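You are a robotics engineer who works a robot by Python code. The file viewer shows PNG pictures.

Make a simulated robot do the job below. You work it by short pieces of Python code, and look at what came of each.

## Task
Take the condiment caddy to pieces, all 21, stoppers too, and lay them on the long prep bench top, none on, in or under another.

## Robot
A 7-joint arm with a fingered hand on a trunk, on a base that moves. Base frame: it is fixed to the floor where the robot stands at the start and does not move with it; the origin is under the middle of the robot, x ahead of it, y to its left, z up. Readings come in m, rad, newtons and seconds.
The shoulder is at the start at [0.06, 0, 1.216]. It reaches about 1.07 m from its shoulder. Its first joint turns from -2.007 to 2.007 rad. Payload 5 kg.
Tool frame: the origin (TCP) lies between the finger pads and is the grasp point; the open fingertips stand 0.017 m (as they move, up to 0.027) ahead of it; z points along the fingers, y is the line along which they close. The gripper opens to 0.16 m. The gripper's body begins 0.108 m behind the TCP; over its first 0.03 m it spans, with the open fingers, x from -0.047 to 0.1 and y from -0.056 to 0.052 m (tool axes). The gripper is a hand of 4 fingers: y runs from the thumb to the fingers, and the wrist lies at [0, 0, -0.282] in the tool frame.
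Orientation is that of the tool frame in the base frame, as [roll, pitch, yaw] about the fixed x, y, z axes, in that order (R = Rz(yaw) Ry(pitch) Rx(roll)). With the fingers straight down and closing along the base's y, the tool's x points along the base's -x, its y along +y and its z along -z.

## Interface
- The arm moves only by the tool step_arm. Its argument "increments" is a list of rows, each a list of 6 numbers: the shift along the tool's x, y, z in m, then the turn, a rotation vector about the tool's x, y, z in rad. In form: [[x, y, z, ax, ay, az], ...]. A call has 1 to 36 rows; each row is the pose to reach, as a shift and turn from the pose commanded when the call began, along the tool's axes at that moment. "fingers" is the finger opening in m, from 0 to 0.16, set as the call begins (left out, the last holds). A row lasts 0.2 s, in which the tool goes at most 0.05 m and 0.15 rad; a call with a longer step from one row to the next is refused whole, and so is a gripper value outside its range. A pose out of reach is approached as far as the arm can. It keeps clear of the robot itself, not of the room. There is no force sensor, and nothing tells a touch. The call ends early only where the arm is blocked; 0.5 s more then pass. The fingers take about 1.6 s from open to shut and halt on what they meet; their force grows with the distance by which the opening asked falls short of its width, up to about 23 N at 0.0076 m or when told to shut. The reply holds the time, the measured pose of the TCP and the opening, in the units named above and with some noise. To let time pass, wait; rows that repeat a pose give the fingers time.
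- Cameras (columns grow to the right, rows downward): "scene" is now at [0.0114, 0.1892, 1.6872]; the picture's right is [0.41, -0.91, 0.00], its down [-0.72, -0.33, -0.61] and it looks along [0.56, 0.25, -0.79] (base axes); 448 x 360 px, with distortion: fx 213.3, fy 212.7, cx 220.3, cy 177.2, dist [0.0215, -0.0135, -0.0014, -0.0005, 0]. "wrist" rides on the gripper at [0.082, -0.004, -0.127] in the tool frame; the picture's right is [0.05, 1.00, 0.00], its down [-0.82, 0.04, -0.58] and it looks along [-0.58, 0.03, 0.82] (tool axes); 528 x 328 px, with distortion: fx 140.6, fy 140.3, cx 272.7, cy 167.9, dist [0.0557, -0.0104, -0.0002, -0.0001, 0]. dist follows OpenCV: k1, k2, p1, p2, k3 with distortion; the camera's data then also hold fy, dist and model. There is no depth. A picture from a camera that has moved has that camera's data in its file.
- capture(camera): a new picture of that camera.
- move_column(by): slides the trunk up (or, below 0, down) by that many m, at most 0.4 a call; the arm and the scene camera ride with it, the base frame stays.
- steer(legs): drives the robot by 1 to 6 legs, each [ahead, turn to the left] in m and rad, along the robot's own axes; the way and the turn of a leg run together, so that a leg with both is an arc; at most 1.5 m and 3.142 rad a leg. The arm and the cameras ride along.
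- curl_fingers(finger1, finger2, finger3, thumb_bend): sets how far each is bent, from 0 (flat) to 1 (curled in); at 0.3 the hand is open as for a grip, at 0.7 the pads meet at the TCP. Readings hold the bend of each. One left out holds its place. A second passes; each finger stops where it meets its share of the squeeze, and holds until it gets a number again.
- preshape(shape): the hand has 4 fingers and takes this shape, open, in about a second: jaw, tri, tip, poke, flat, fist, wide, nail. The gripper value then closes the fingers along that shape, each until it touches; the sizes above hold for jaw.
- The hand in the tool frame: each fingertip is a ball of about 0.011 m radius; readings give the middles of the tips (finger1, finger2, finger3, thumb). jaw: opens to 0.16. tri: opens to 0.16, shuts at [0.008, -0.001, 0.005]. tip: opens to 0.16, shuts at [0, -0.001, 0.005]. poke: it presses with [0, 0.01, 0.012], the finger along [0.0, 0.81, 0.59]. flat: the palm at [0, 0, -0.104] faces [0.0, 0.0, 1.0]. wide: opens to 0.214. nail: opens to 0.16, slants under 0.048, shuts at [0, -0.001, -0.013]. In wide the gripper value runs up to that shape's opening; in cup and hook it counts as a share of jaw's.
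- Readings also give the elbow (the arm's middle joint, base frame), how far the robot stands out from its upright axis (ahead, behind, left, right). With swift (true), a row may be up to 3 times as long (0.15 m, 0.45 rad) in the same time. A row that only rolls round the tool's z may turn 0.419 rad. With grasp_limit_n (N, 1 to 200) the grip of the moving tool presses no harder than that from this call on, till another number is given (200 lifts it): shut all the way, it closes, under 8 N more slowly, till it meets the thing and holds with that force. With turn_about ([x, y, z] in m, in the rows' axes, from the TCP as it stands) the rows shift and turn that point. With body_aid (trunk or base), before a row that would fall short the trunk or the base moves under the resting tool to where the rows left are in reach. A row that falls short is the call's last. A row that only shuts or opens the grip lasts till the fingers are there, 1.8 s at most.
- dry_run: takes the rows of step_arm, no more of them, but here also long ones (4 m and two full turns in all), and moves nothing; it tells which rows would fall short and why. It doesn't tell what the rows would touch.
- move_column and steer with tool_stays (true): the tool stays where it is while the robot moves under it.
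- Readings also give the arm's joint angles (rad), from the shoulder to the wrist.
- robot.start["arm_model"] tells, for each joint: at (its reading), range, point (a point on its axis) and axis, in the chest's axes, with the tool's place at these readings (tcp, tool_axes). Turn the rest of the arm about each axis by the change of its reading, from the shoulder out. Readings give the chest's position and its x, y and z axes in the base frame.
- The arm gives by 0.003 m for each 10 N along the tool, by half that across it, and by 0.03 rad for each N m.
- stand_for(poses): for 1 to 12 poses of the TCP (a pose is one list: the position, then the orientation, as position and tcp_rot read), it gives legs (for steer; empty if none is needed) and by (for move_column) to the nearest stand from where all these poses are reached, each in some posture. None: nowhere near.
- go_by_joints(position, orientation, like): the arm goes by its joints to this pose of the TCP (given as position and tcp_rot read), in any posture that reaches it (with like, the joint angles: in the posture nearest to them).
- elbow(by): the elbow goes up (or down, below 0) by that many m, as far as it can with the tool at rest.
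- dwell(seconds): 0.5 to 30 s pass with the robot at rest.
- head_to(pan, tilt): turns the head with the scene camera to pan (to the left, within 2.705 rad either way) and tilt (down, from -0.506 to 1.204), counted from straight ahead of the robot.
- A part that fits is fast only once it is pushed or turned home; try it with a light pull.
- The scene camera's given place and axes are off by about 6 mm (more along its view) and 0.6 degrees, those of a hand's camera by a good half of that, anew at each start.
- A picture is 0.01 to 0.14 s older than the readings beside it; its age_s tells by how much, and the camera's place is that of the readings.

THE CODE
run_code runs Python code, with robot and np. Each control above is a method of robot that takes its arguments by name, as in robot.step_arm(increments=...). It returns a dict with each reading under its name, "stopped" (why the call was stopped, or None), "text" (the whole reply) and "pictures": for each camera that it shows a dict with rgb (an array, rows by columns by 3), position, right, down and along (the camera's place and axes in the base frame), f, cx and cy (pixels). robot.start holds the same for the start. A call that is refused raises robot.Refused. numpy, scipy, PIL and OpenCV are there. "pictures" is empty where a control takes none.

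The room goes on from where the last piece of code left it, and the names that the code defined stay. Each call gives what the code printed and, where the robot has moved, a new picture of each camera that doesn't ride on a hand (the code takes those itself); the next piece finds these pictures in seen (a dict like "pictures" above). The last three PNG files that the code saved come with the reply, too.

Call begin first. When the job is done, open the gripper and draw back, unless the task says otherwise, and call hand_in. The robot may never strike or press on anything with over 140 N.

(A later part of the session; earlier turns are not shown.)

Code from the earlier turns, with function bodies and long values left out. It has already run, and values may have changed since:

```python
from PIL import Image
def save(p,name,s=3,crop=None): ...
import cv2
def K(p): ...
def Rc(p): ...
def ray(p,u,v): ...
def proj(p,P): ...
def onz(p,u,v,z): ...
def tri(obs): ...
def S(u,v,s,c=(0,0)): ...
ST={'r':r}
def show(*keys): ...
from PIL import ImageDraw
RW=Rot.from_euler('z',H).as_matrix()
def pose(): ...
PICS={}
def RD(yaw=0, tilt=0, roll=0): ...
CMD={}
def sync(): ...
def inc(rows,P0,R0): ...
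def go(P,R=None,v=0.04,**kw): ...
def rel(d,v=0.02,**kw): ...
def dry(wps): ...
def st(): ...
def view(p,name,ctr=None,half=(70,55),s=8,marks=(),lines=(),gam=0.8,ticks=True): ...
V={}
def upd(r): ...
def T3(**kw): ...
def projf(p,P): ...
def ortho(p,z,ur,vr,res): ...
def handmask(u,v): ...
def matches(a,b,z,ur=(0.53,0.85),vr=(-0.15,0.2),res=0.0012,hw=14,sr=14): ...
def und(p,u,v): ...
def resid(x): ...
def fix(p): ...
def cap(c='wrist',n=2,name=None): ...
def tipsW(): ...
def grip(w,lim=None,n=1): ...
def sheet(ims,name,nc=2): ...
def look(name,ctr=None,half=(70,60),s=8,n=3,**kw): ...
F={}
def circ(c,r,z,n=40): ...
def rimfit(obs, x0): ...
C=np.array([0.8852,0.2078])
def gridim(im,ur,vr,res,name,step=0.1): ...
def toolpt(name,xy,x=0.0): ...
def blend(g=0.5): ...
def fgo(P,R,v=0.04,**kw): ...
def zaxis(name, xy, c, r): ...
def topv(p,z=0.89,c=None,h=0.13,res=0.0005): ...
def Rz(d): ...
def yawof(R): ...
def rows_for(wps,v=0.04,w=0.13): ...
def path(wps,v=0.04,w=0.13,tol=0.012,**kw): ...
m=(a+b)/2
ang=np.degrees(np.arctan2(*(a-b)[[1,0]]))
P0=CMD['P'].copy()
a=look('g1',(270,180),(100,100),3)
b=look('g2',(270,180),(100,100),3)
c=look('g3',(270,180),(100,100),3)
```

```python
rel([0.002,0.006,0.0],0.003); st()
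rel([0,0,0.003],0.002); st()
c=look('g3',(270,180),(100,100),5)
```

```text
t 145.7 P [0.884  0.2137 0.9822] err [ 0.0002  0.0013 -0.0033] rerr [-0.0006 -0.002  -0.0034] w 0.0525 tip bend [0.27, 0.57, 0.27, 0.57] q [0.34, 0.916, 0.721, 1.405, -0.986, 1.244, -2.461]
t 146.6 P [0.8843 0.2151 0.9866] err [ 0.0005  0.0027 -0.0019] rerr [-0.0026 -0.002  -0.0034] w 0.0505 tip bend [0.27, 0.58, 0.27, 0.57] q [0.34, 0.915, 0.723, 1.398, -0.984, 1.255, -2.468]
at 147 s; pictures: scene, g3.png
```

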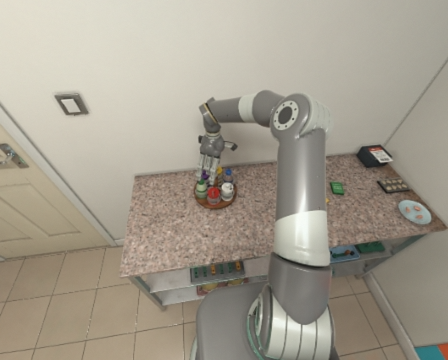

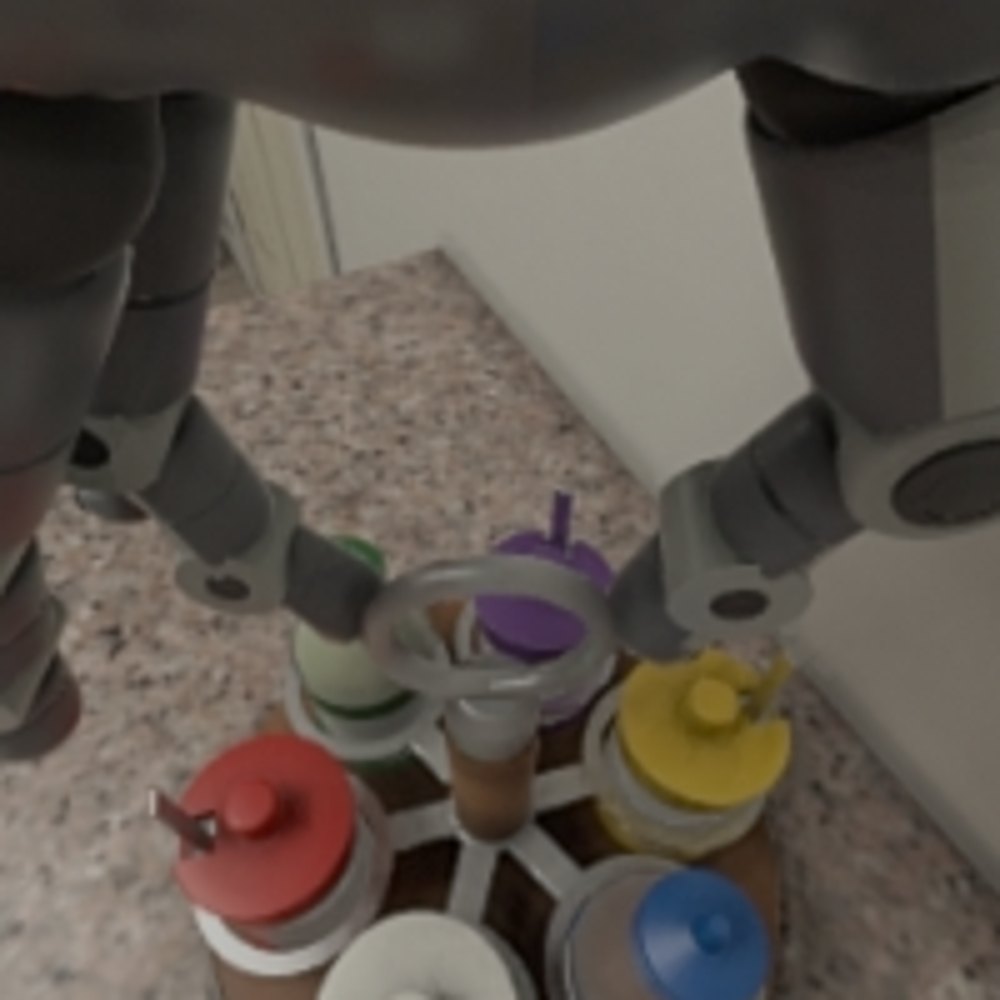

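```python
rel([0,0,-0.002],0.002)
grip(0.088); upd(robot.dwell(seconds=0.5)); st()
C=np.array([0.8835,0.2085])
fgo([C[0],C[1],1.035],RD(60),0.015)
a=look('g1',[C[0],C[1],0.95],(70,60),8,marks=[[C[0],C[1],z] for z in (0.85,0.928,0.9755)])
fgo([C[0],C[1],1.035],RD(-30))
a=look('g2',[C[0],C[1],0.95],(70,60),8,marks=[[C[0],C[1],z] for z in (0.85,0.928,0.9755)])
```

```text
t 149.6 P [0.8834 0.2118 0.987 ] err [-0.0004 -0.0006  0.0005] rerr [ 0.0036 -0.     -0.0014] w 0.088 tip bend [0.01, 0.48, 0.02, 0.48] q [0.34, 0.913, 0.719, 1.4, -0.986, 1.255, -2.466]
at 155 s; pictures: scene, g1.png, g2.png
```

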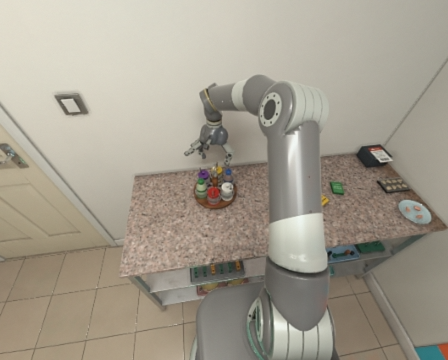

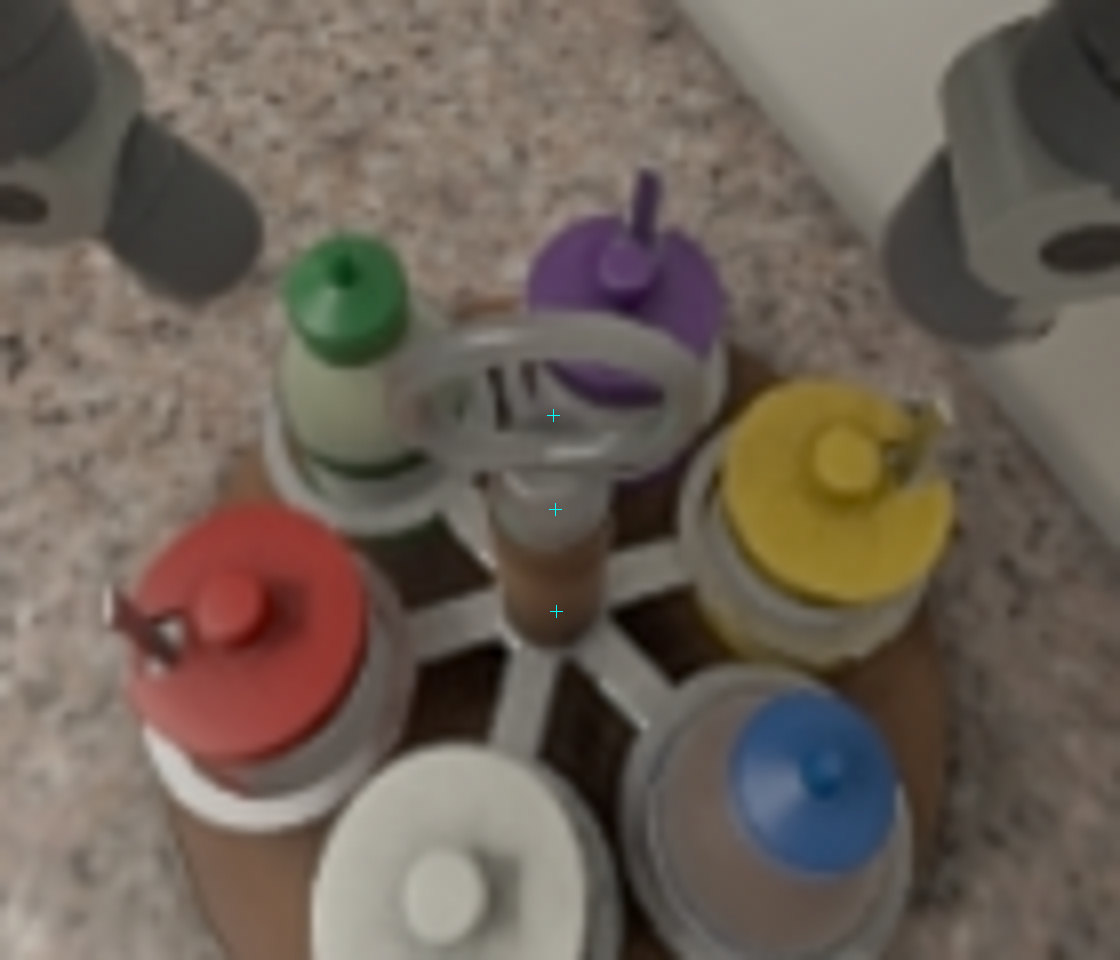

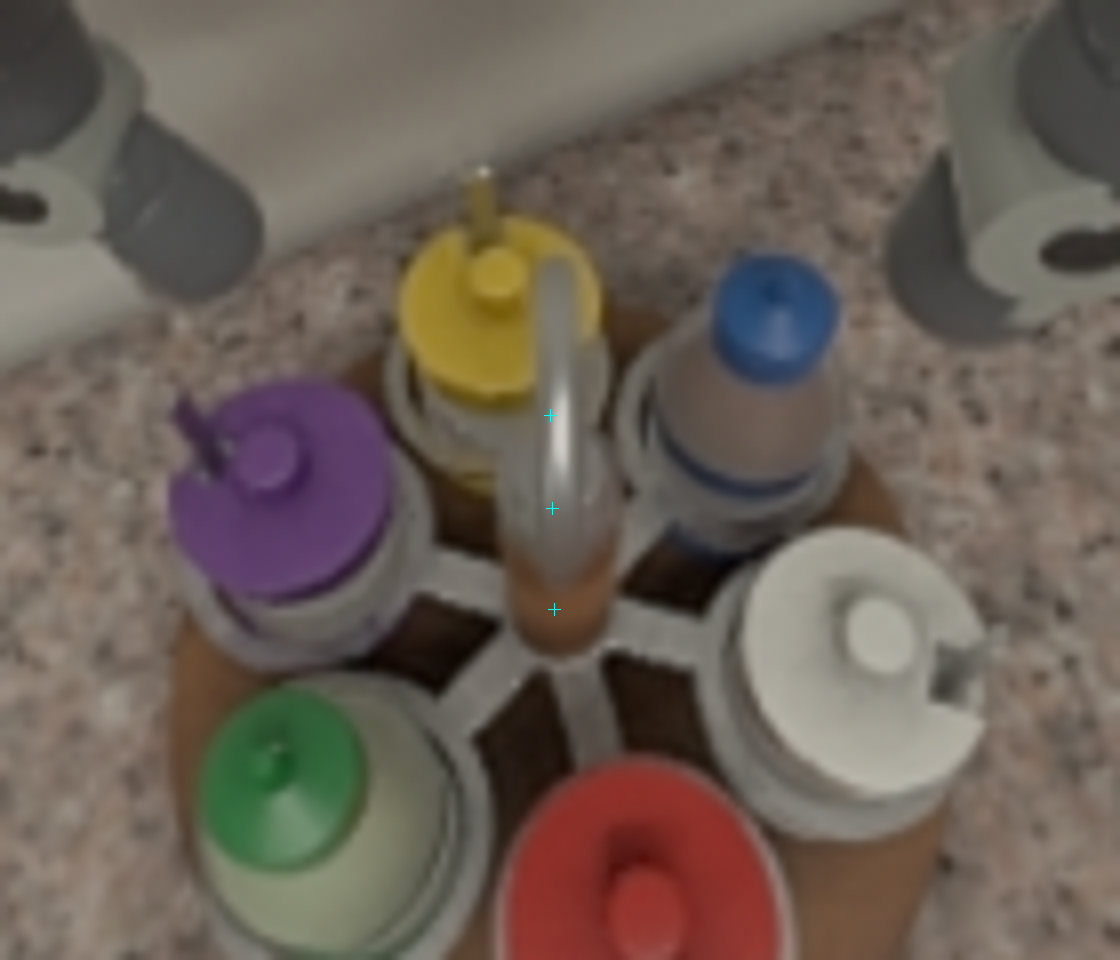

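```python
C=np.array([0.8825,0.208])
fgo([C[0],C[1],1.035],RD(-210),fingers=0.05); st()
fgo([C[0],C[1],0.97],RD(-210),0.02); 
fgo([C[0],C[1],0.942],RD(-210),0.01); st()
a=look('g1',[C[0],C[1],0.935],(100,80),6,marks=tipsW()+[[C[0],C[1],z] for z in (0.85,0.937)])
grip(0.0,200); st()
upd(robot.curl_fingers(finger1=0.0,finger3=0.0)); st()
upd(robot.dwell(seconds=2)); st(); print(ST['r']['fingertips'])
a=look('g2',[C[0],C[1],0.935],(100,80),6,marks=tipsW()+[[C[0],C[1],z] for z in (0.85,0.937)])
```

```text
t 160.6 P [0.881  0.2073 1.0359] err [-0.0008 -0.0004  0.0005] rerr [0.0018 0.0014 0.0045] w 0.0493 tip bend [0.03, 0.58, 0.02, 0.58] q [-0.188, 0.719, -0.143, 1.388, -0.227, 1.223, 1.791]
t 162.9 P [0.8834 0.2089 0.9434] err [0.0004 0.0004 0.0007] rerr [ 0.0004  0.0007 -0.0011] w 0.0493 tip bend [0.03, 0.58, 0.02, 0.58] q [-0.168, 0.85, -0.108, 1.414, -0.171, 1.033, 1.85]
t 165.3 P [0.8837 0.2086 0.9414] err [ 0.0008  0.0002 -0.0013] rerr [0.0004 0.0007 0.0009] w 0.0214 tip bend [0.13, 0.66, 0.16, 0.64] q [-0.168, 0.85, -0.108, 1.412, -0.171, 1.033, 1.852]
t 166.2 P [0.8837 0.2086 0.9414] err [ 0.0008  0.0002 -0.0013] rerr [0.0004 0.0007 0.0009] w 0.138 fingers bend [0.0, 0.66, 0.11, 0.64] q [-0.168, 0.85, -0.11, 1.412, -0.171, 1.033, 1.852]
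t 168.2 P [0.8837 0.2086 0.9414] err [ 0.0008  0.0002 -0.0013] rerr [0.0004 0.0007 0.0009] w 0.1373 fingers bend [0.0, 0.66, 0.11, 0.64] q [-0.168, 0.85, -0.11, 1.412, -0.171, 1.033, 1.852]
[[0.0296, 0.125, -0.0149], [0.0001, 0.0198, 0.0057], [-0.0301, 0.1123, -0.0047], [0.0001, -0.0234, 0.0039]]
at 169 s; pictures: scene, g1.png, g2.png
```

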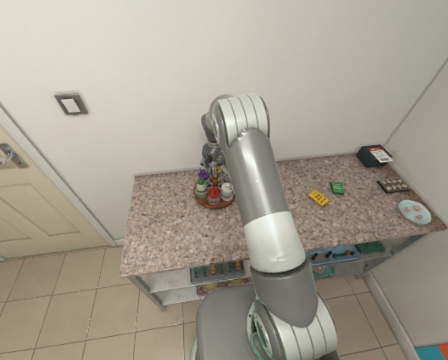

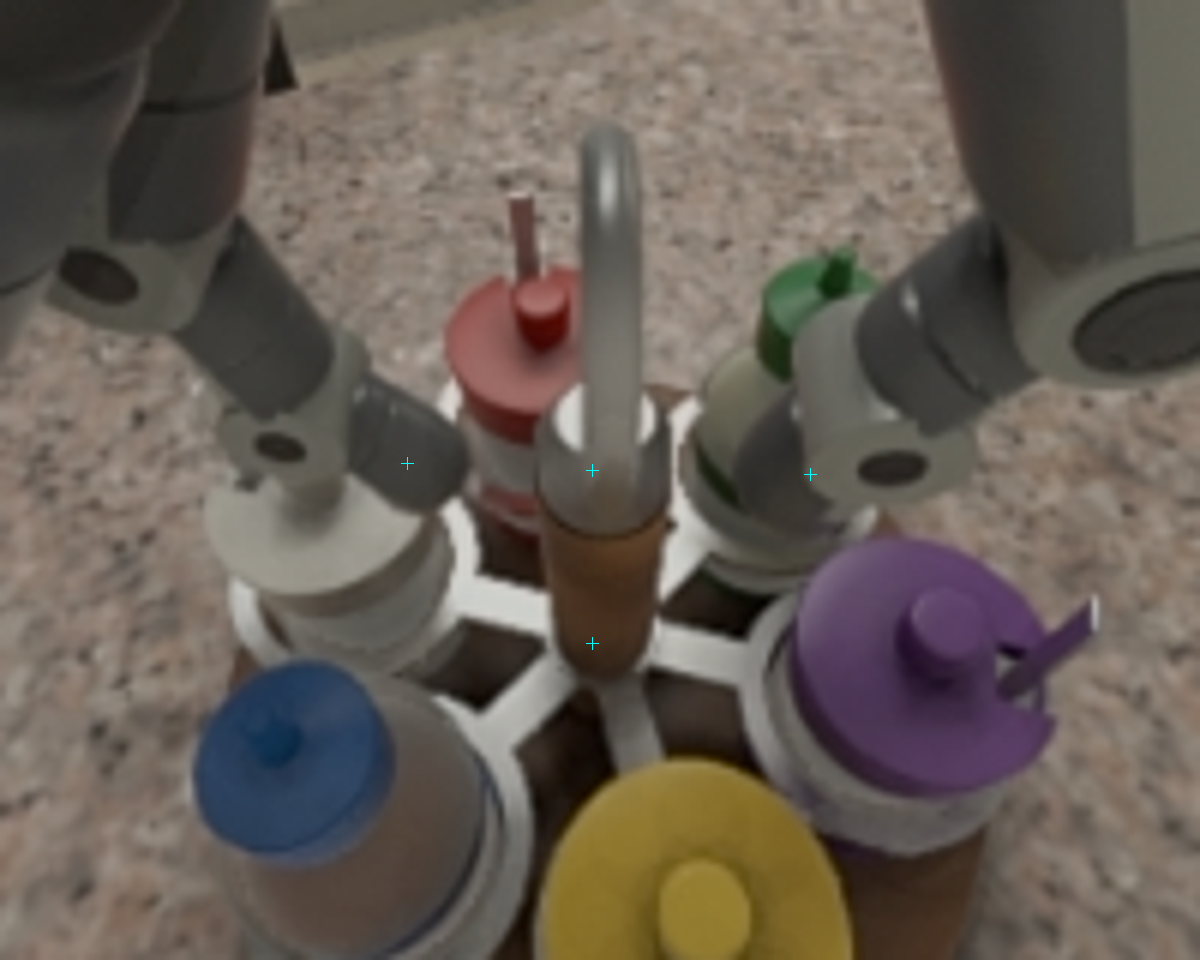

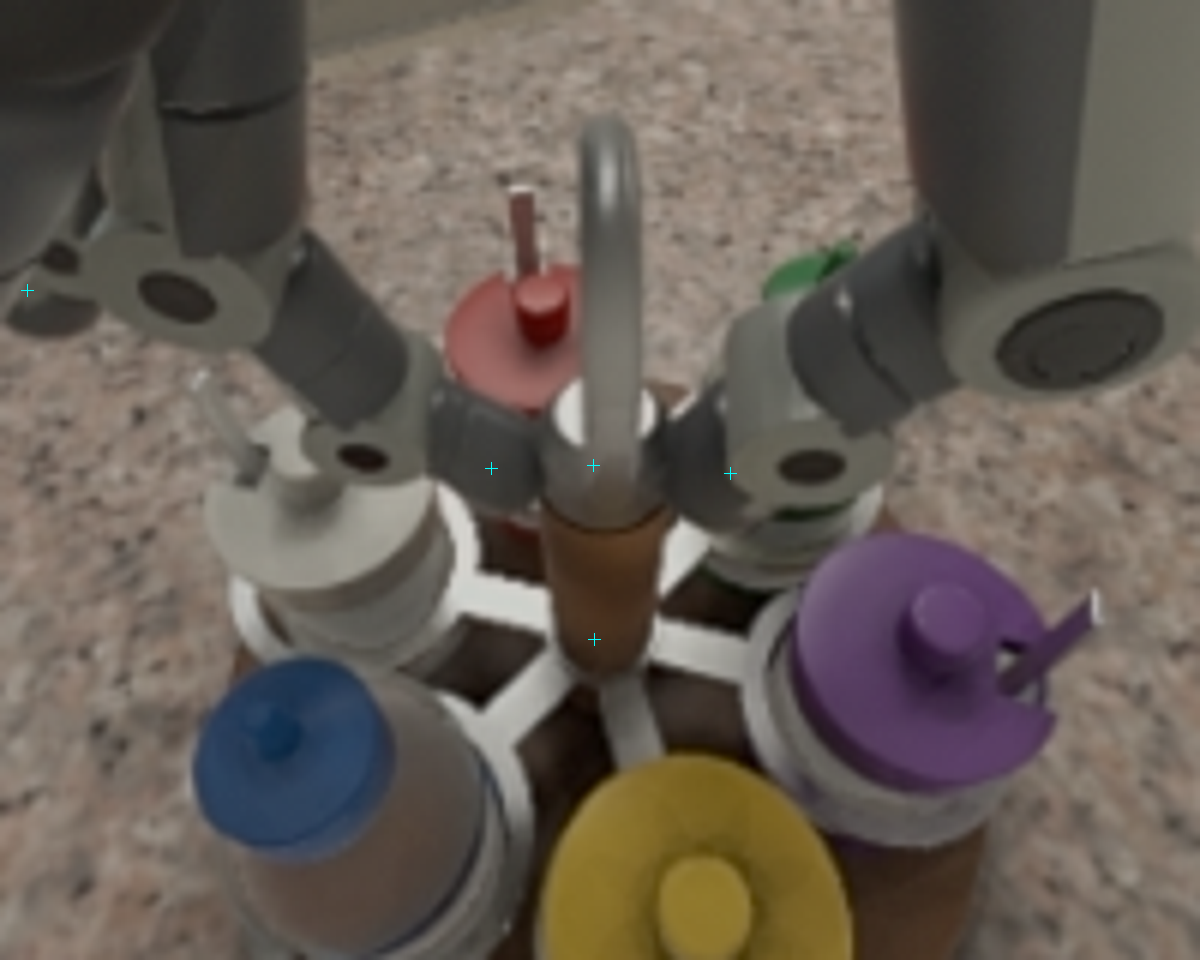

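```python
off=np.array([0,-0.0018,0]); AX=CMD['P']+CMD['R']@off
def screw(y0,y1,dz):
    global AX
    wps=[]
    n=int(np.ceil(abs(y1-y0)/7))
    for i in range(1,n+1):
        R=RD(y0+(y1-y0)*i/n); wps.append((AX+[0,0,dz*i/n]-R@off,R))
    AX=AX+[0,0,dz]; path(wps)
ims=[]
for y0,y1 in [(-210,-120),(-120,-30),(-30,55)]:
    screw(y0,y1,0.0015); st(); ims.append(look('g1',(270,180),(60,60),5))
rel([0,0,0.004],0.002); st(); ims.append(look('g1',(270,180),(60,60),5))
sheet(ims,'sh')
```

```text
t 171.7 P [0.8841 0.2122 0.9425] err [-0.0013  0.0031 -0.0017] rerr [ 0.0076  0.002  -0.0058] w 0.1375 fingers bend [0.0, 0.66, 0.1, 0.64] q [0.054, 0.867, 0.241, 1.4, -0.511, 1.059, 0.482]
t 175.1 P [0.8794 0.2128 0.9426] err [-0.0053  0.0013 -0.0031] rerr [-0.0006  0.009  -0.004 ] w 0.1377 fingers bend [0.0, 0.66, 0.1, 0.64] q [0.234, 0.918, 0.527, 1.41, -0.808, 1.121, -0.934]
t 178.5 P [0.8801 0.2076 0.9441] err [-0.0023 -0.0035 -0.0031] rerr [-0.0056 -0.      0.0003] w 0.1369 fingers bend [0.0, 0.66, 0.1, 0.65] q [0.36, 0.983, 0.737, 1.419, -1.04, 1.201, -2.321]
t 179.5 P [0.88   0.2077 0.9446] err [-0.0023 -0.0033 -0.0066] rerr [-0.0076  0.004   0.0004] w 0.137 fingers bend [0.0, 0.66, 0.1, 0.65] q [0.36, 0.981, 0.737, 1.421, -1.04, 1.203, -2.321]
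at 180 s; pictures: scene, g1.png, sh.png
```

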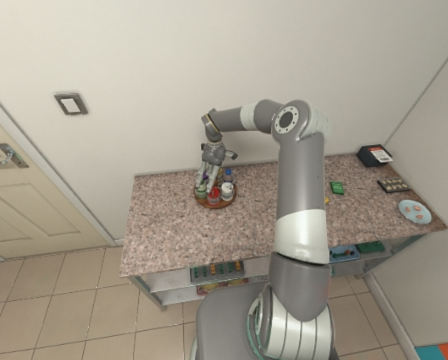

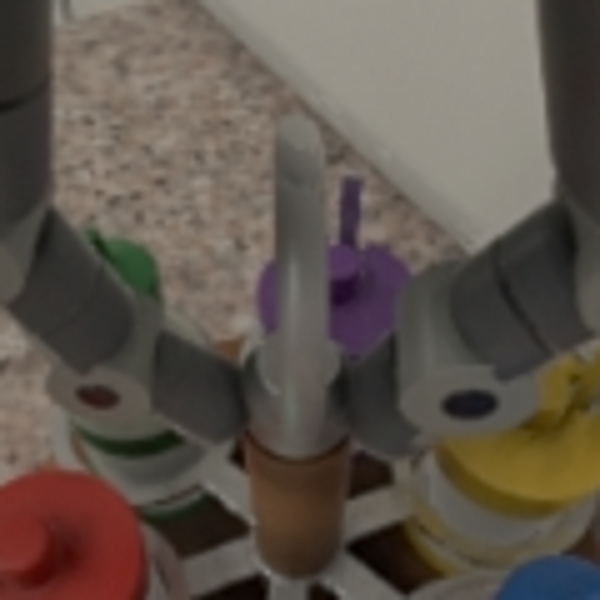

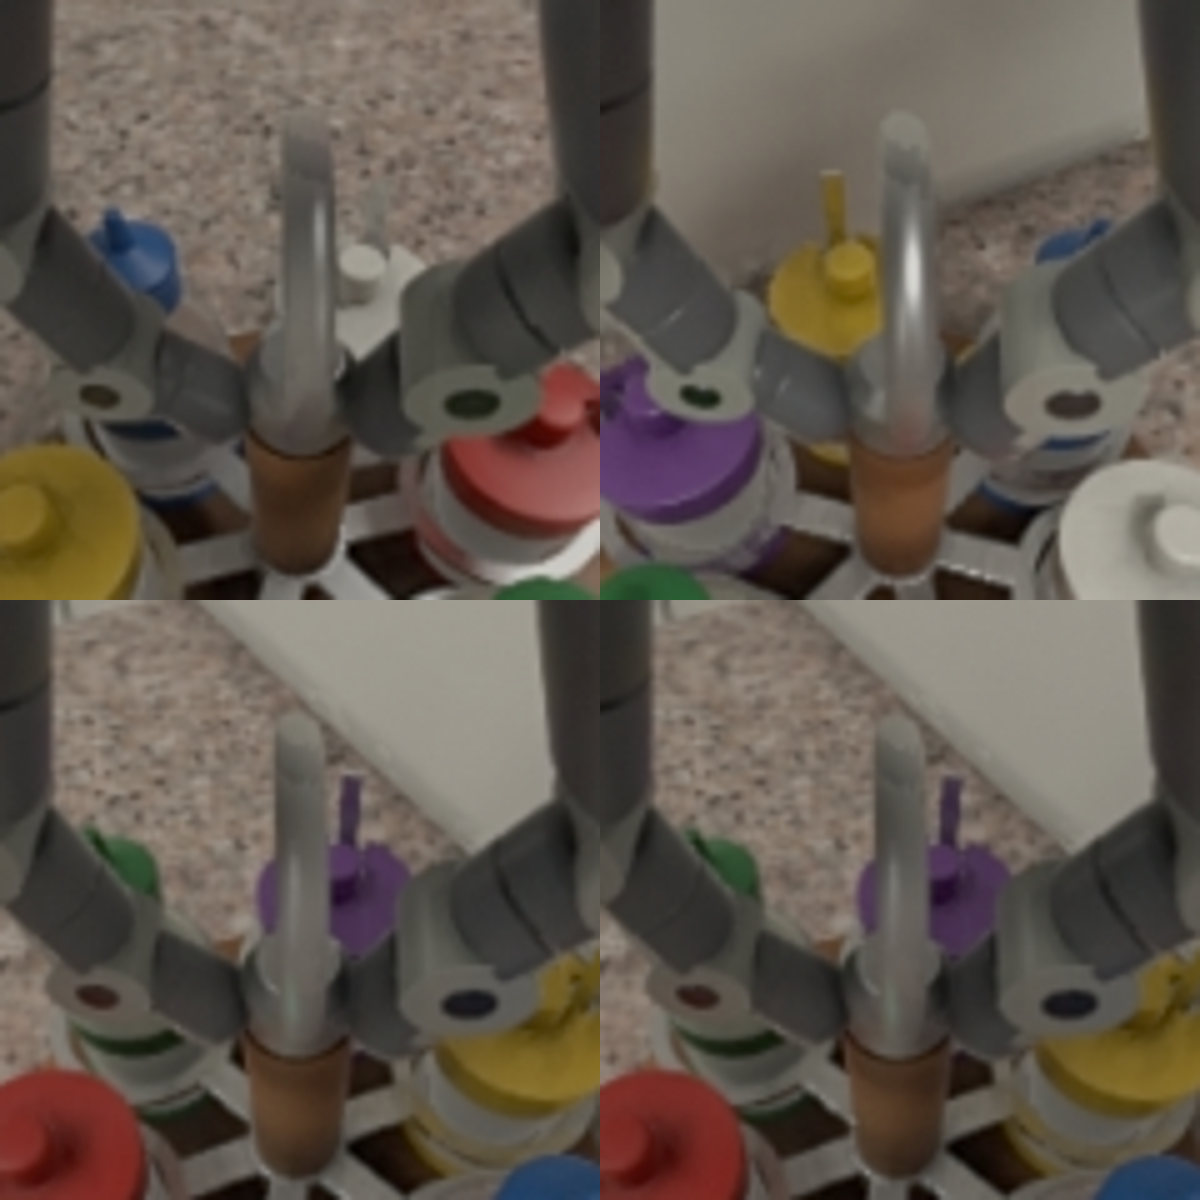

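```python
C=np.array([0.8818,0.2100])
def cscrew(y0,y1,step=30,pre=0.002):
    n=int(np.ceil(abs(y1-y0)/step)); log=[]
    for i in range(1,n+1):
        go(CMD['P'],RD(y0+(y1-y0)*i/n))
        P,R=pose(); e=P-CMD['P']; log.append(P)
        CMD_new=CMD['P']+np.array([0.6*e[0],0.6*e[1],np.clip(0.6*(e[2]+pre),-0.002,0.002)])
        go(CMD_new,CMD['R'])
    return np.array(log)
def halfturn(ringyaw,z):
    fgo([C[0],C[1],1.035],CMD['R'],0.025)
    fgo([C[0],C[1],1.035],RD(ringyaw-180))
    fgo([C[0],C[1],0.97],CMD['R'],0.025); fgo([C[0],C[1],z],CMD['R'],0.012)
    grip(0.0,200); upd(robot.curl_fingers(finger1=0.0,finger3=0.0))
    z0=pose()[0][2]
    L=cscrew(ringyaw-180,ringyaw); print(L)
    rel([0,0,0.003],0.003); st()
    return pose()[0][2]-z0
rel([-0.002,-0.003,-0.006],0.003); grip(0.05)
print(halfturn(55,0.9435)); look('g1',(270,180),(60,60),6)
```

```text
[[0.8822 0.2125 0.9414]
 [0.882  0.2128 0.943 ]
 [0.8809 0.2118 0.9421]
 [0.8792 0.2116 0.9433]
 [0.8805 0.2123 0.9438]
 [0.8808 0.2121 0.9442]]
t 205.2 P [0.8805 0.2112 0.9448] err [-0.0002 -0.0009 -0.0041] rerr [-0.0066  0.001   0.0023] w 0.1238 fingers bend [0.11, 0.66, 0.1, 0.65] q [0.361, 0.986, 0.747, 1.419, -1.054, 1.204, -2.313]
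0.0032999999999999696
at 206 s; pictures: scene, g1.png
```

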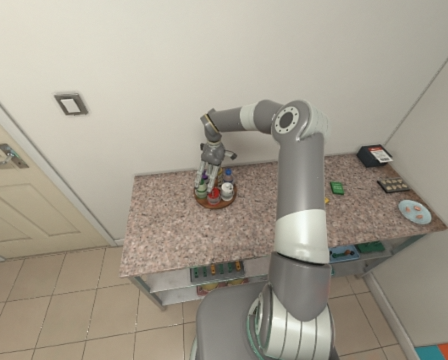

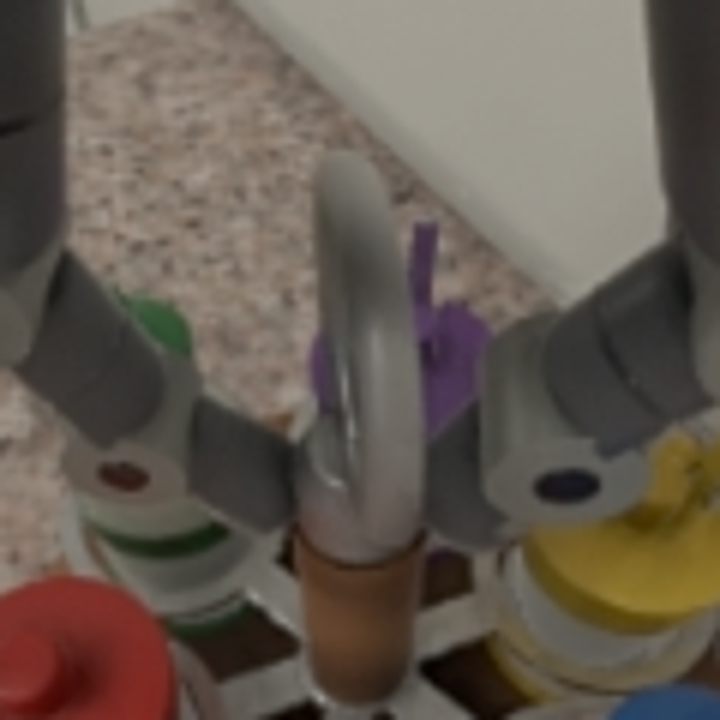

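```python
rel([0,0,-0.004],0.003); grip(0.05)
fgo([C[0],C[1],1.04],CMD['R'],0.025)
fgo([0.74,0.21,1.06],RD(0,10)); upd(robot.preshape(shape='wide'))
fgo([0.76,0.21,0.97],RD(0,30)); fgo([0.81,0.21,0.94],RD(0,38),0.02); st()
a=look('g1',[C[0],C[1],0.92],(50,60),10,marks=[[C[0]-.013,C[1],z] for z in (0.928,)]+[[C[0],C[1],0.9746]])
```

```text
t 215.8 P [0.8121 0.2096 0.9385] err [ 0.0011 -0.0002 -0.0007] rerr [0.0019 0.0002 0.0019] w 0.2121 wide bend [0.07, 0.09, 0.08, 0.0] q [0.243, 0.621, 0.445, 2.255, -2.606, 0.539, 0.763]
at 216 s; pictures: scene, g1.png
```

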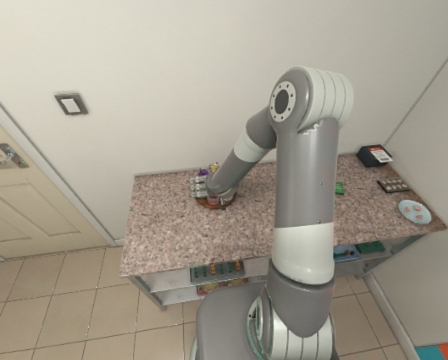

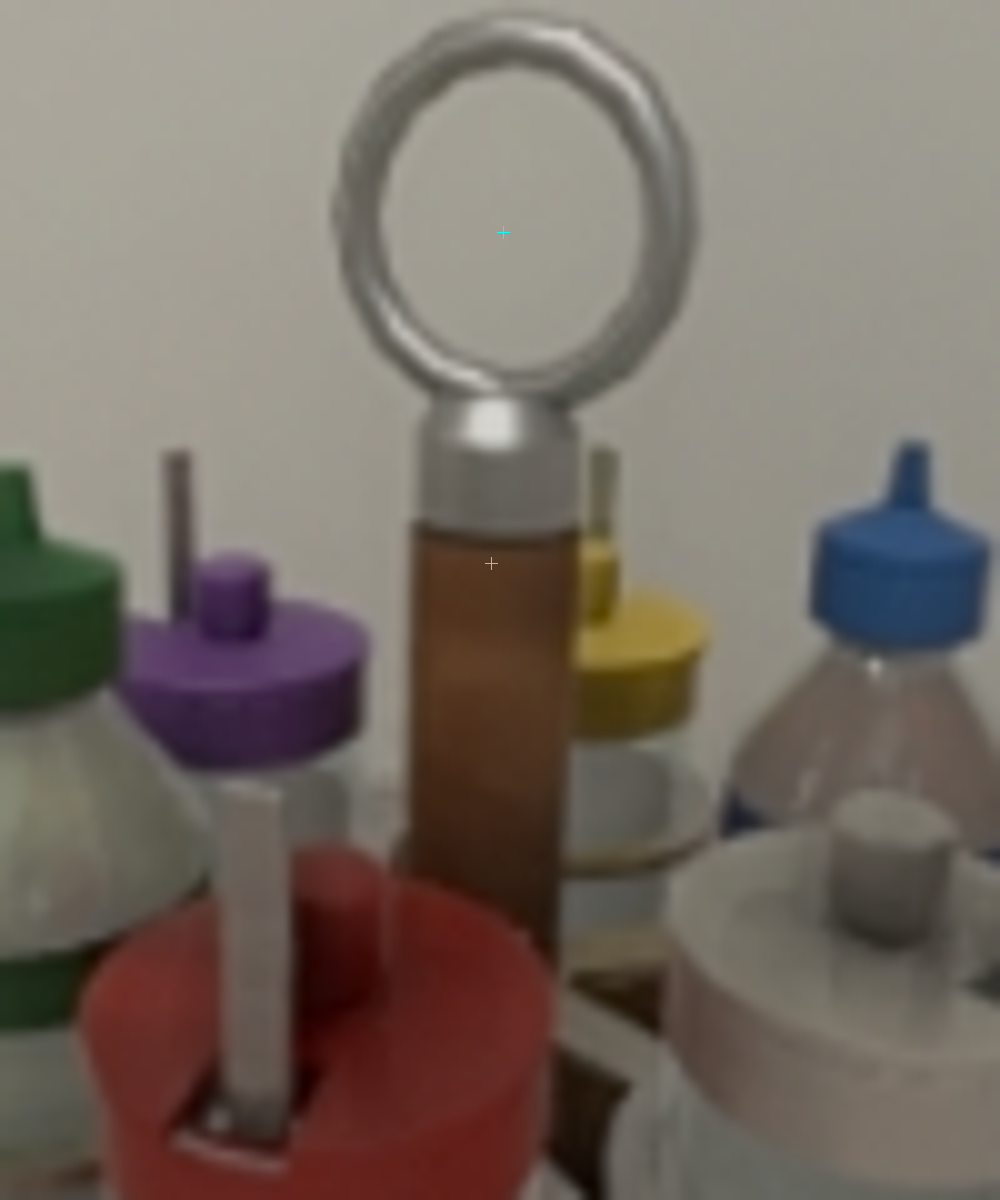

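```python
d=C-np.array([0.8852,0.2078])
print('purple',zaxis('g1',(234,563),F['purple'][:2]+d,0),'blue',zaxis('g1',(915,443),F['blue'][:2]+d,0),'white',zaxis('g1',(893,818),F['white'][:2]+d,0))
print('ring',zaxis('g1',(514,217),C,0),'collar',zaxis('g1',(497,533),C,0.0125),'sleeve',zaxis('g1',(497,541),C,0.0125))
c0=[0.8852,0.2078]
print('q1 purple',zaxis('q1',(463,465),F['purple'],0),'blue',zaxis('q1',(826,397),F['blue'],0),'white',zaxis('q1',(787,592),F['white'],0),'ring',zaxis('q1',(610,273),c0,0),'collar',zaxis('q1',(600,457),c0,.0125))
fgo([0.76,0.21,0.97],RD(0,30),0.03); fgo([0.72,0.30,0.98],RD(-20,20));fgo([0.77,0.30,0.90],RD(-45,35),0.03); st()
a=look('g2',[C[0],C[1],0.89],(60,70),8)
```

```text
purple 0.907854407748109 blue 0.9415210095883733 white 0.908220811603907
ring 0.9767626172117608 collar 0.9324906376589628 sleeve 0.9312756115871006
q1 purple 0.906235156040586 blue 0.9397012525747916 white 0.9050249962275425 ring 0.9753709849548952 collar 0.9285456991475314
t 220.3 P [0.7693 0.3016 0.9008] err [-0.0004  0.0008  0.0004] rerr [0.0037 0.0006 0.0007] w 0.2122 wide bend [0.07, 0.09, 0.08, 0.0] q [-0.471, 0.761, 0.129, 1.944, -1.457, 0.853, 0.634]
at 221 s; pictures: scene, g2.png
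```

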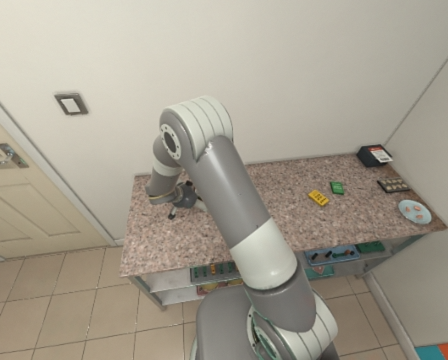

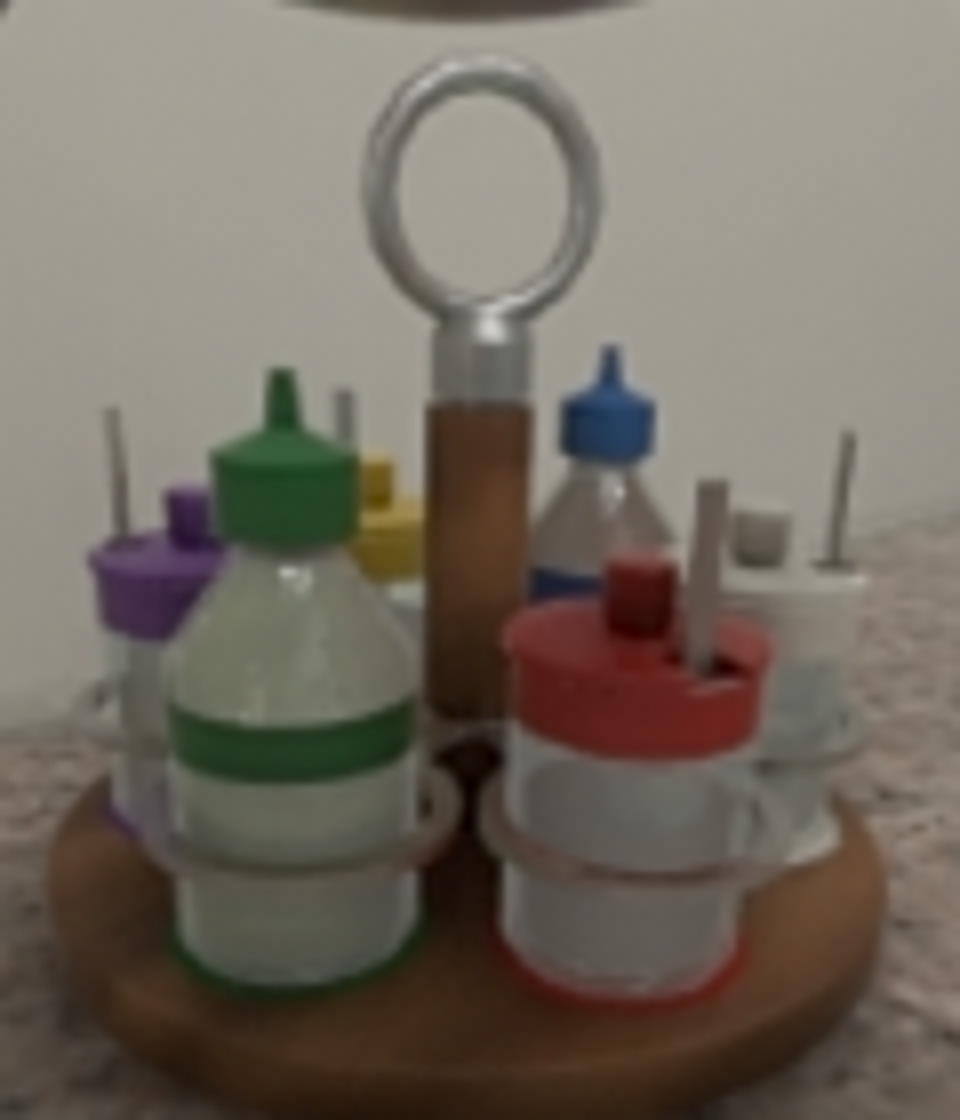

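```python
def side(p,c,name=None,zr=(0.81,1.015),h=0.05,res=0.00025):
    o=p['position']; d=np.array([c[0]-o[0],c[1]-o[1],0]); d/=np.linalg.norm(d); rt=np.array([d[1],-d[0],0])
    zs=np.arange(zr[1],zr[0],-res); xs=np.arange(-h,h,res)
    Z,X=np.meshgrid(zs,xs,indexing='ij'); P=np.array([c[0],c[1],0])+X[...,None]*rt+Z[...,None]*np.array([0,0,1.])
    u,v=projf(p,P); im=cv2.remap(p['rgb'],u.astype('f4'),v.astype('f4'),cv2.INTER_CUBIC)
    I=Image.fromarray((255*(im/255.)**0.75).astype('u1')); D=ImageDraw.Draw(I)
    for z in np.arange(np.ceil(zr[0]*100)/100,zr[1],0.01):
        y=(zr[1]-z)/res; D.line([0,y,10,y],fill=(0,255,255)); D.text((12,y-5),'%.2f'%z,fill=(0,255,255)); D.line([I.width/2-3,y,I.width/2+3,y],fill=(0,255,255))
    return I
sheet([side(PICS['q1'],c0,h=0.04),side(PICS['q2'],c0,h=0.04),side(PICS['g1'],C,h=0.04),side(PICS['g2'],C,h=0.04)],'sh',4)
```

```text
at 221 s; pictures: sh.png
```

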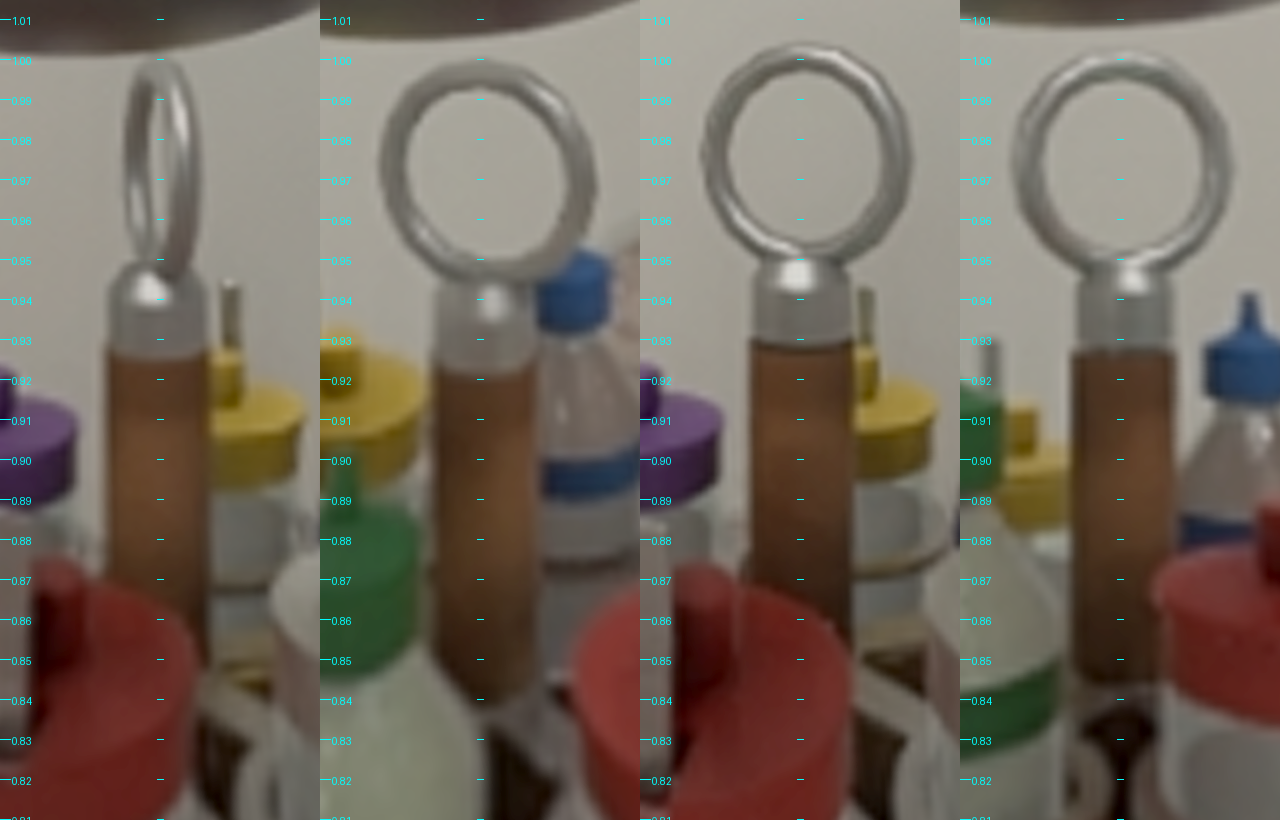

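```python
fgo([0.72,0.30,1.0],RD(-20,20),0.03); fgo([0.74,0.22,1.08],RD(0,0)); upd(robot.preshape(shape='tip')); grip(0.05)
fgo([C[0],C[1],1.06],RD(0,0)); st()
C=np.array([0.8812,0.2112])
def halfturn2(y0,y1,z):
    fgo([C[0],C[1],1.035],CMD['R'],0.025)
    fgo([C[0],C[1],1.035],RD(y0))
    fgo([C[0],C[1],0.97],CMD['R'],0.025); fgo([C[0],C[1],z],CMD['R'],0.012)
    i0=look('g1',(270,180),(50,50),4,n=1)
    grip(0.0,200); upd(robot.curl_fingers(finger1=0.0,finger3=0.0))
    z0=pose()[0][2]
    L=cscrew(y0,y1); print(L[:,2],L[:,:2].mean(0))
    rel([0,0,0.003],0.003); st()
    return pose()[0][2]-CMD['P'][2],pose()[0][2]-z0,i0,look('g1',(270,180),(50,50),4,n=1)
ims=[]
for k in range(2):
    e,dz,i0,i1=halfturn2(-120,55,0.9445); ims+=[i0,i1]; print(e,dz)
    if e>-0.0025 or dz>0.006: print('maybe free'); break
    if k<1: rel([0,0,-0.004],0.003); grip(0.05)
sheet(ims,'sh')
```

```text
t 228.9 P [0.8838 0.2117 1.0575] err [ 0.001   0.0009 -0.0012] rerr [ 0.0018  0.0021 -0.0011] w 0.0509 tip bend [0.02, 0.58, 0.02, 0.57] q [0.257, 0.775, 0.583, 1.349, -0.822, 1.358, -1.576]
[0.9446 0.9438 0.9446 0.9445 0.9441 0.9443] [0.8812 0.2095]
t 249.8 P [0.8828 0.2104 0.9464] err [ 0.001   0.0012 -0.0029] rerr [-0.0016 -0.004   0.0043] w 0.1221 fingers bend [0.11, 0.65, 0.0, 0.65] q [0.346, 0.969, 0.714, 1.415, -1.011, 1.189, -2.33]
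-0.0028697152000000115 0.0020000000000000018
[0.9447 0.945  0.9457 0.9455 0.9461 0.9464] [0.8798 0.2096]
t 276.2 P [0.8801 0.2071 0.947 ] err [ 0.0001 -0.0009 -0.0042] rerr [-0.0016  0.     -0.0017] w 0.1366 fingers bend [0.01, 0.65, 0.01, 0.65] q [0.37, 0.979, 0.75, 1.426, -1.051, 1.201, -2.32]
-0.004168025600000069 0.0020000000000000018
at 277 s; pictures: scene, g1.png, sh.png
```

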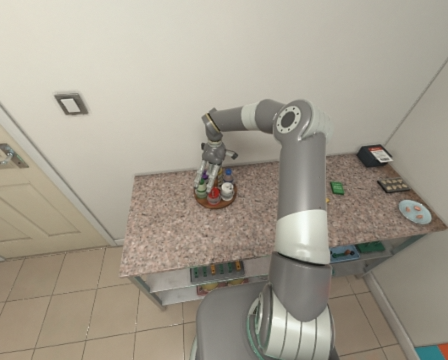

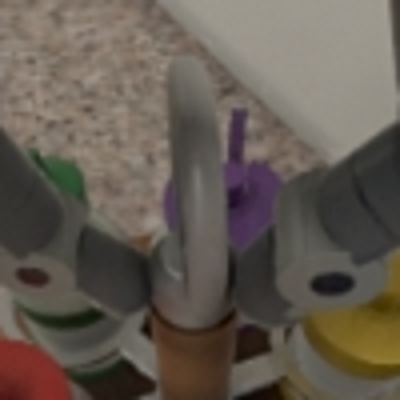

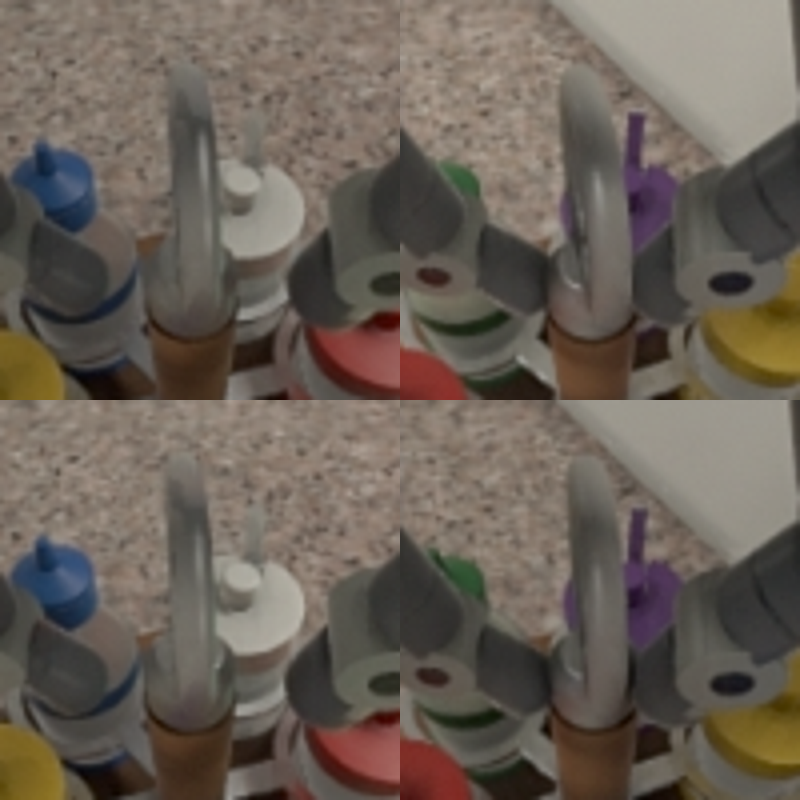

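```python
ims=[];free=False
C=np.array([0.8805,0.2100])
for k in range(3):
    rel([0,0,-0.004],0.003); grip(0.05)
    e,dz,i0,i1=halfturn2(-122,55,0.9455); ims+=[i0,i1]; print(e,dz)
    if e>-0.002 or dz>0.006: print('maybe free'); free=True; break
sheet(ims,'sh')
```

```text
[0.9446 0.9444 0.9462 0.9457 0.9465 0.9468] [0.8808 0.2089]
t 300.4 P [0.8816 0.2089 0.9451] err [-0.0002  0.001  -0.0064] rerr [-0.0076  0.001  -0.0067] w 0.1355 fingers bend [0.0, 0.65, 0.0, 0.66] q [0.37, 0.986, 0.754, 1.414, -1.054, 1.213, -2.332]
-0.006437100799999929 0.00010000000000010001
[0.9455 0.9456 0.9458 0.945  0.9464 0.9461] [0.88   0.2106]
t 324.7 P [0.8787 0.2076 0.9487] err [-0.0013 -0.0019 -0.0023] rerr [-0.0016 -0.006  -0.0047] w 0.1379 fingers bend [0.01, 0.66, 0.01, 0.65] q [0.384, 0.981, 0.773, 1.433, -1.073, 1.206, -2.309]
-0.002334092800000076 0.0028000000000000247
[0.9452 0.9469 0.9472 0.947  0.9479 0.9483] [0.8798 0.2094]
t 349.2 P [0.8801 0.2097 0.9498] err [ 0.0006  0.001  -0.0032] rerr [-0.0016 -0.002  -0.0027] w 0.1366 fingers bend [0.0, 0.66, 0.01, 0.65] q [0.391, 0.99, 0.791, 1.429, -1.094, 1.223, -2.304]
-0.0031785920000000356 0.0048000000000000265
at 350 s; pictures: scene, g1.png, sh.png
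```

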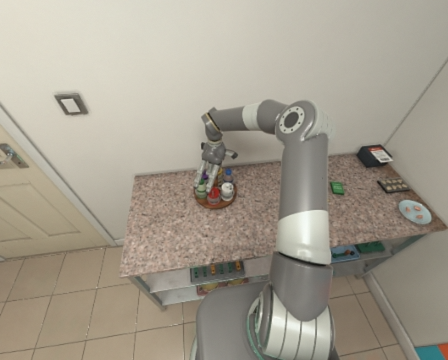

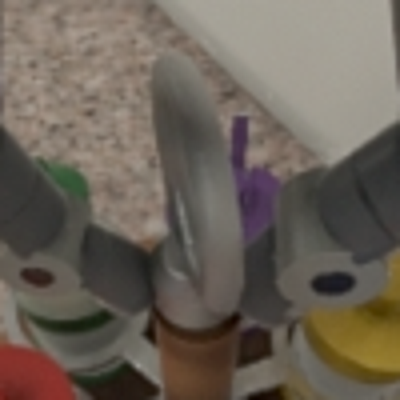

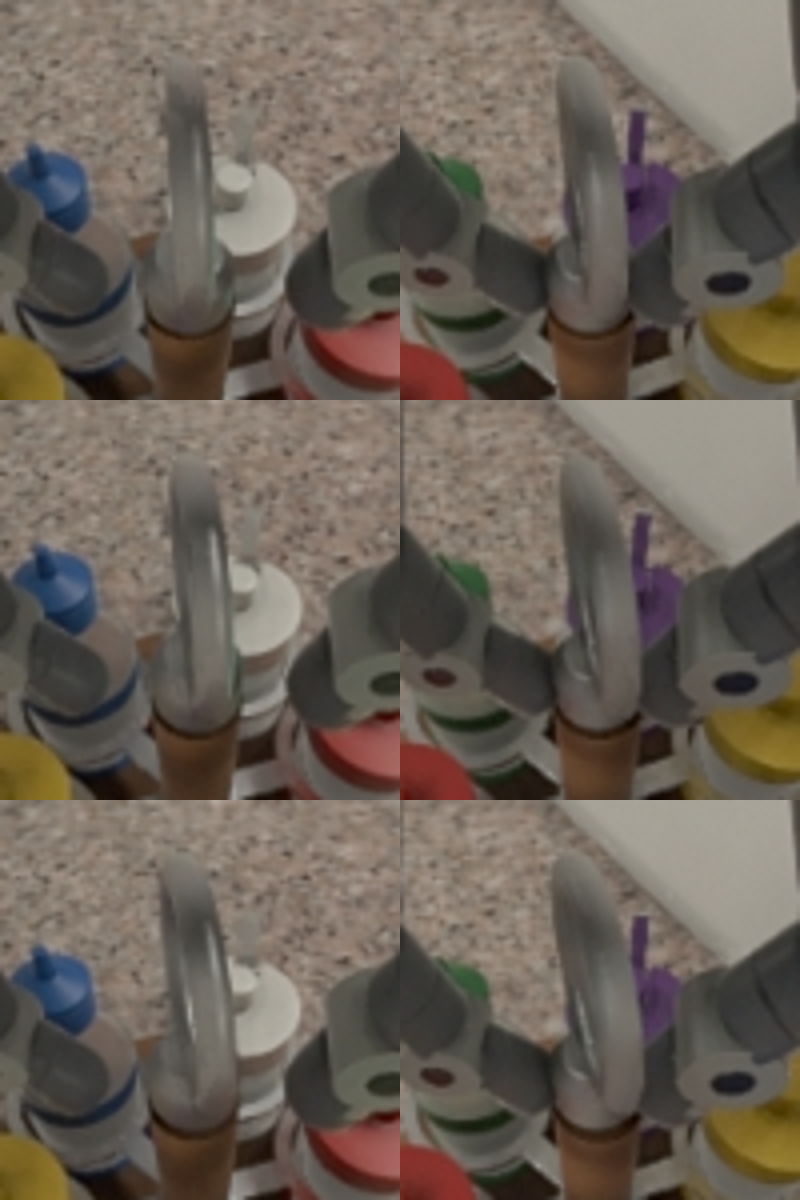

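```python
ims=[];free=False
C=np.array([0.8800,0.2095])
for k in range(4):
    rel([0,0,-0.004],0.003); grip(0.05)
    e,dz,i0,i1=halfturn2(-120,54,0.9465+0.0005*k); ims+=[i0,i1]; print(e,dz)
    if e>-0.0015 or dz>0.006: print('maybe free'); free=True; break
sheet(ims,'sh',4)
```

```text
[0.9458 0.9461 0.9476 0.9482 0.9483 0.9475] [0.8799 0.2087]
t 373.5 P [0.882  0.2098 0.9495] err [ 0.0013  0.0008 -0.0032] rerr [-0.0016 -0.002  -0.0061] w 0.1306 fingers bend [0.03, 0.65, 0.0, 0.65] q [0.398, 1.0, 0.808, 1.422, -1.115, 1.232, -2.286]
-0.0032169600000000464 0.0038000000000000256
[0.9457 0.9454 0.946  0.9461 0.9462 0.9467] [0.8812 0.2095]
t 397.8 P [0.8817 0.2103 0.9484] err [ 0.0003  0.0003 -0.0031] rerr [ 0.0056 -0.003  -0.0021] w 0.133 fingers bend [0.03, 0.66, 0.0, 0.65] q [0.396, 1.002, 0.808, 1.426, -1.122, 1.227, -2.272]
-0.003061011200000019 0.0028000000000000247
[0.9473 0.9475 0.9488 0.9496 0.951  0.9525] [0.8737 0.2123]
t 422.1 P [0.8729 0.2011 0.9533] err [ 0.0013 -0.0046 -0.0033] rerr [ 0.0046 -0.003   0.0079] w 0.1323 fingers bend [0.0, 0.71, 0.0, 0.67] q [0.433, 0.979, 0.829, 1.471, -1.131, 1.22, -2.251]
-0.0032818943999999295 0.006400000000000072
maybe free
at 423 s; pictures: scene, g1.png, sh.png
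```

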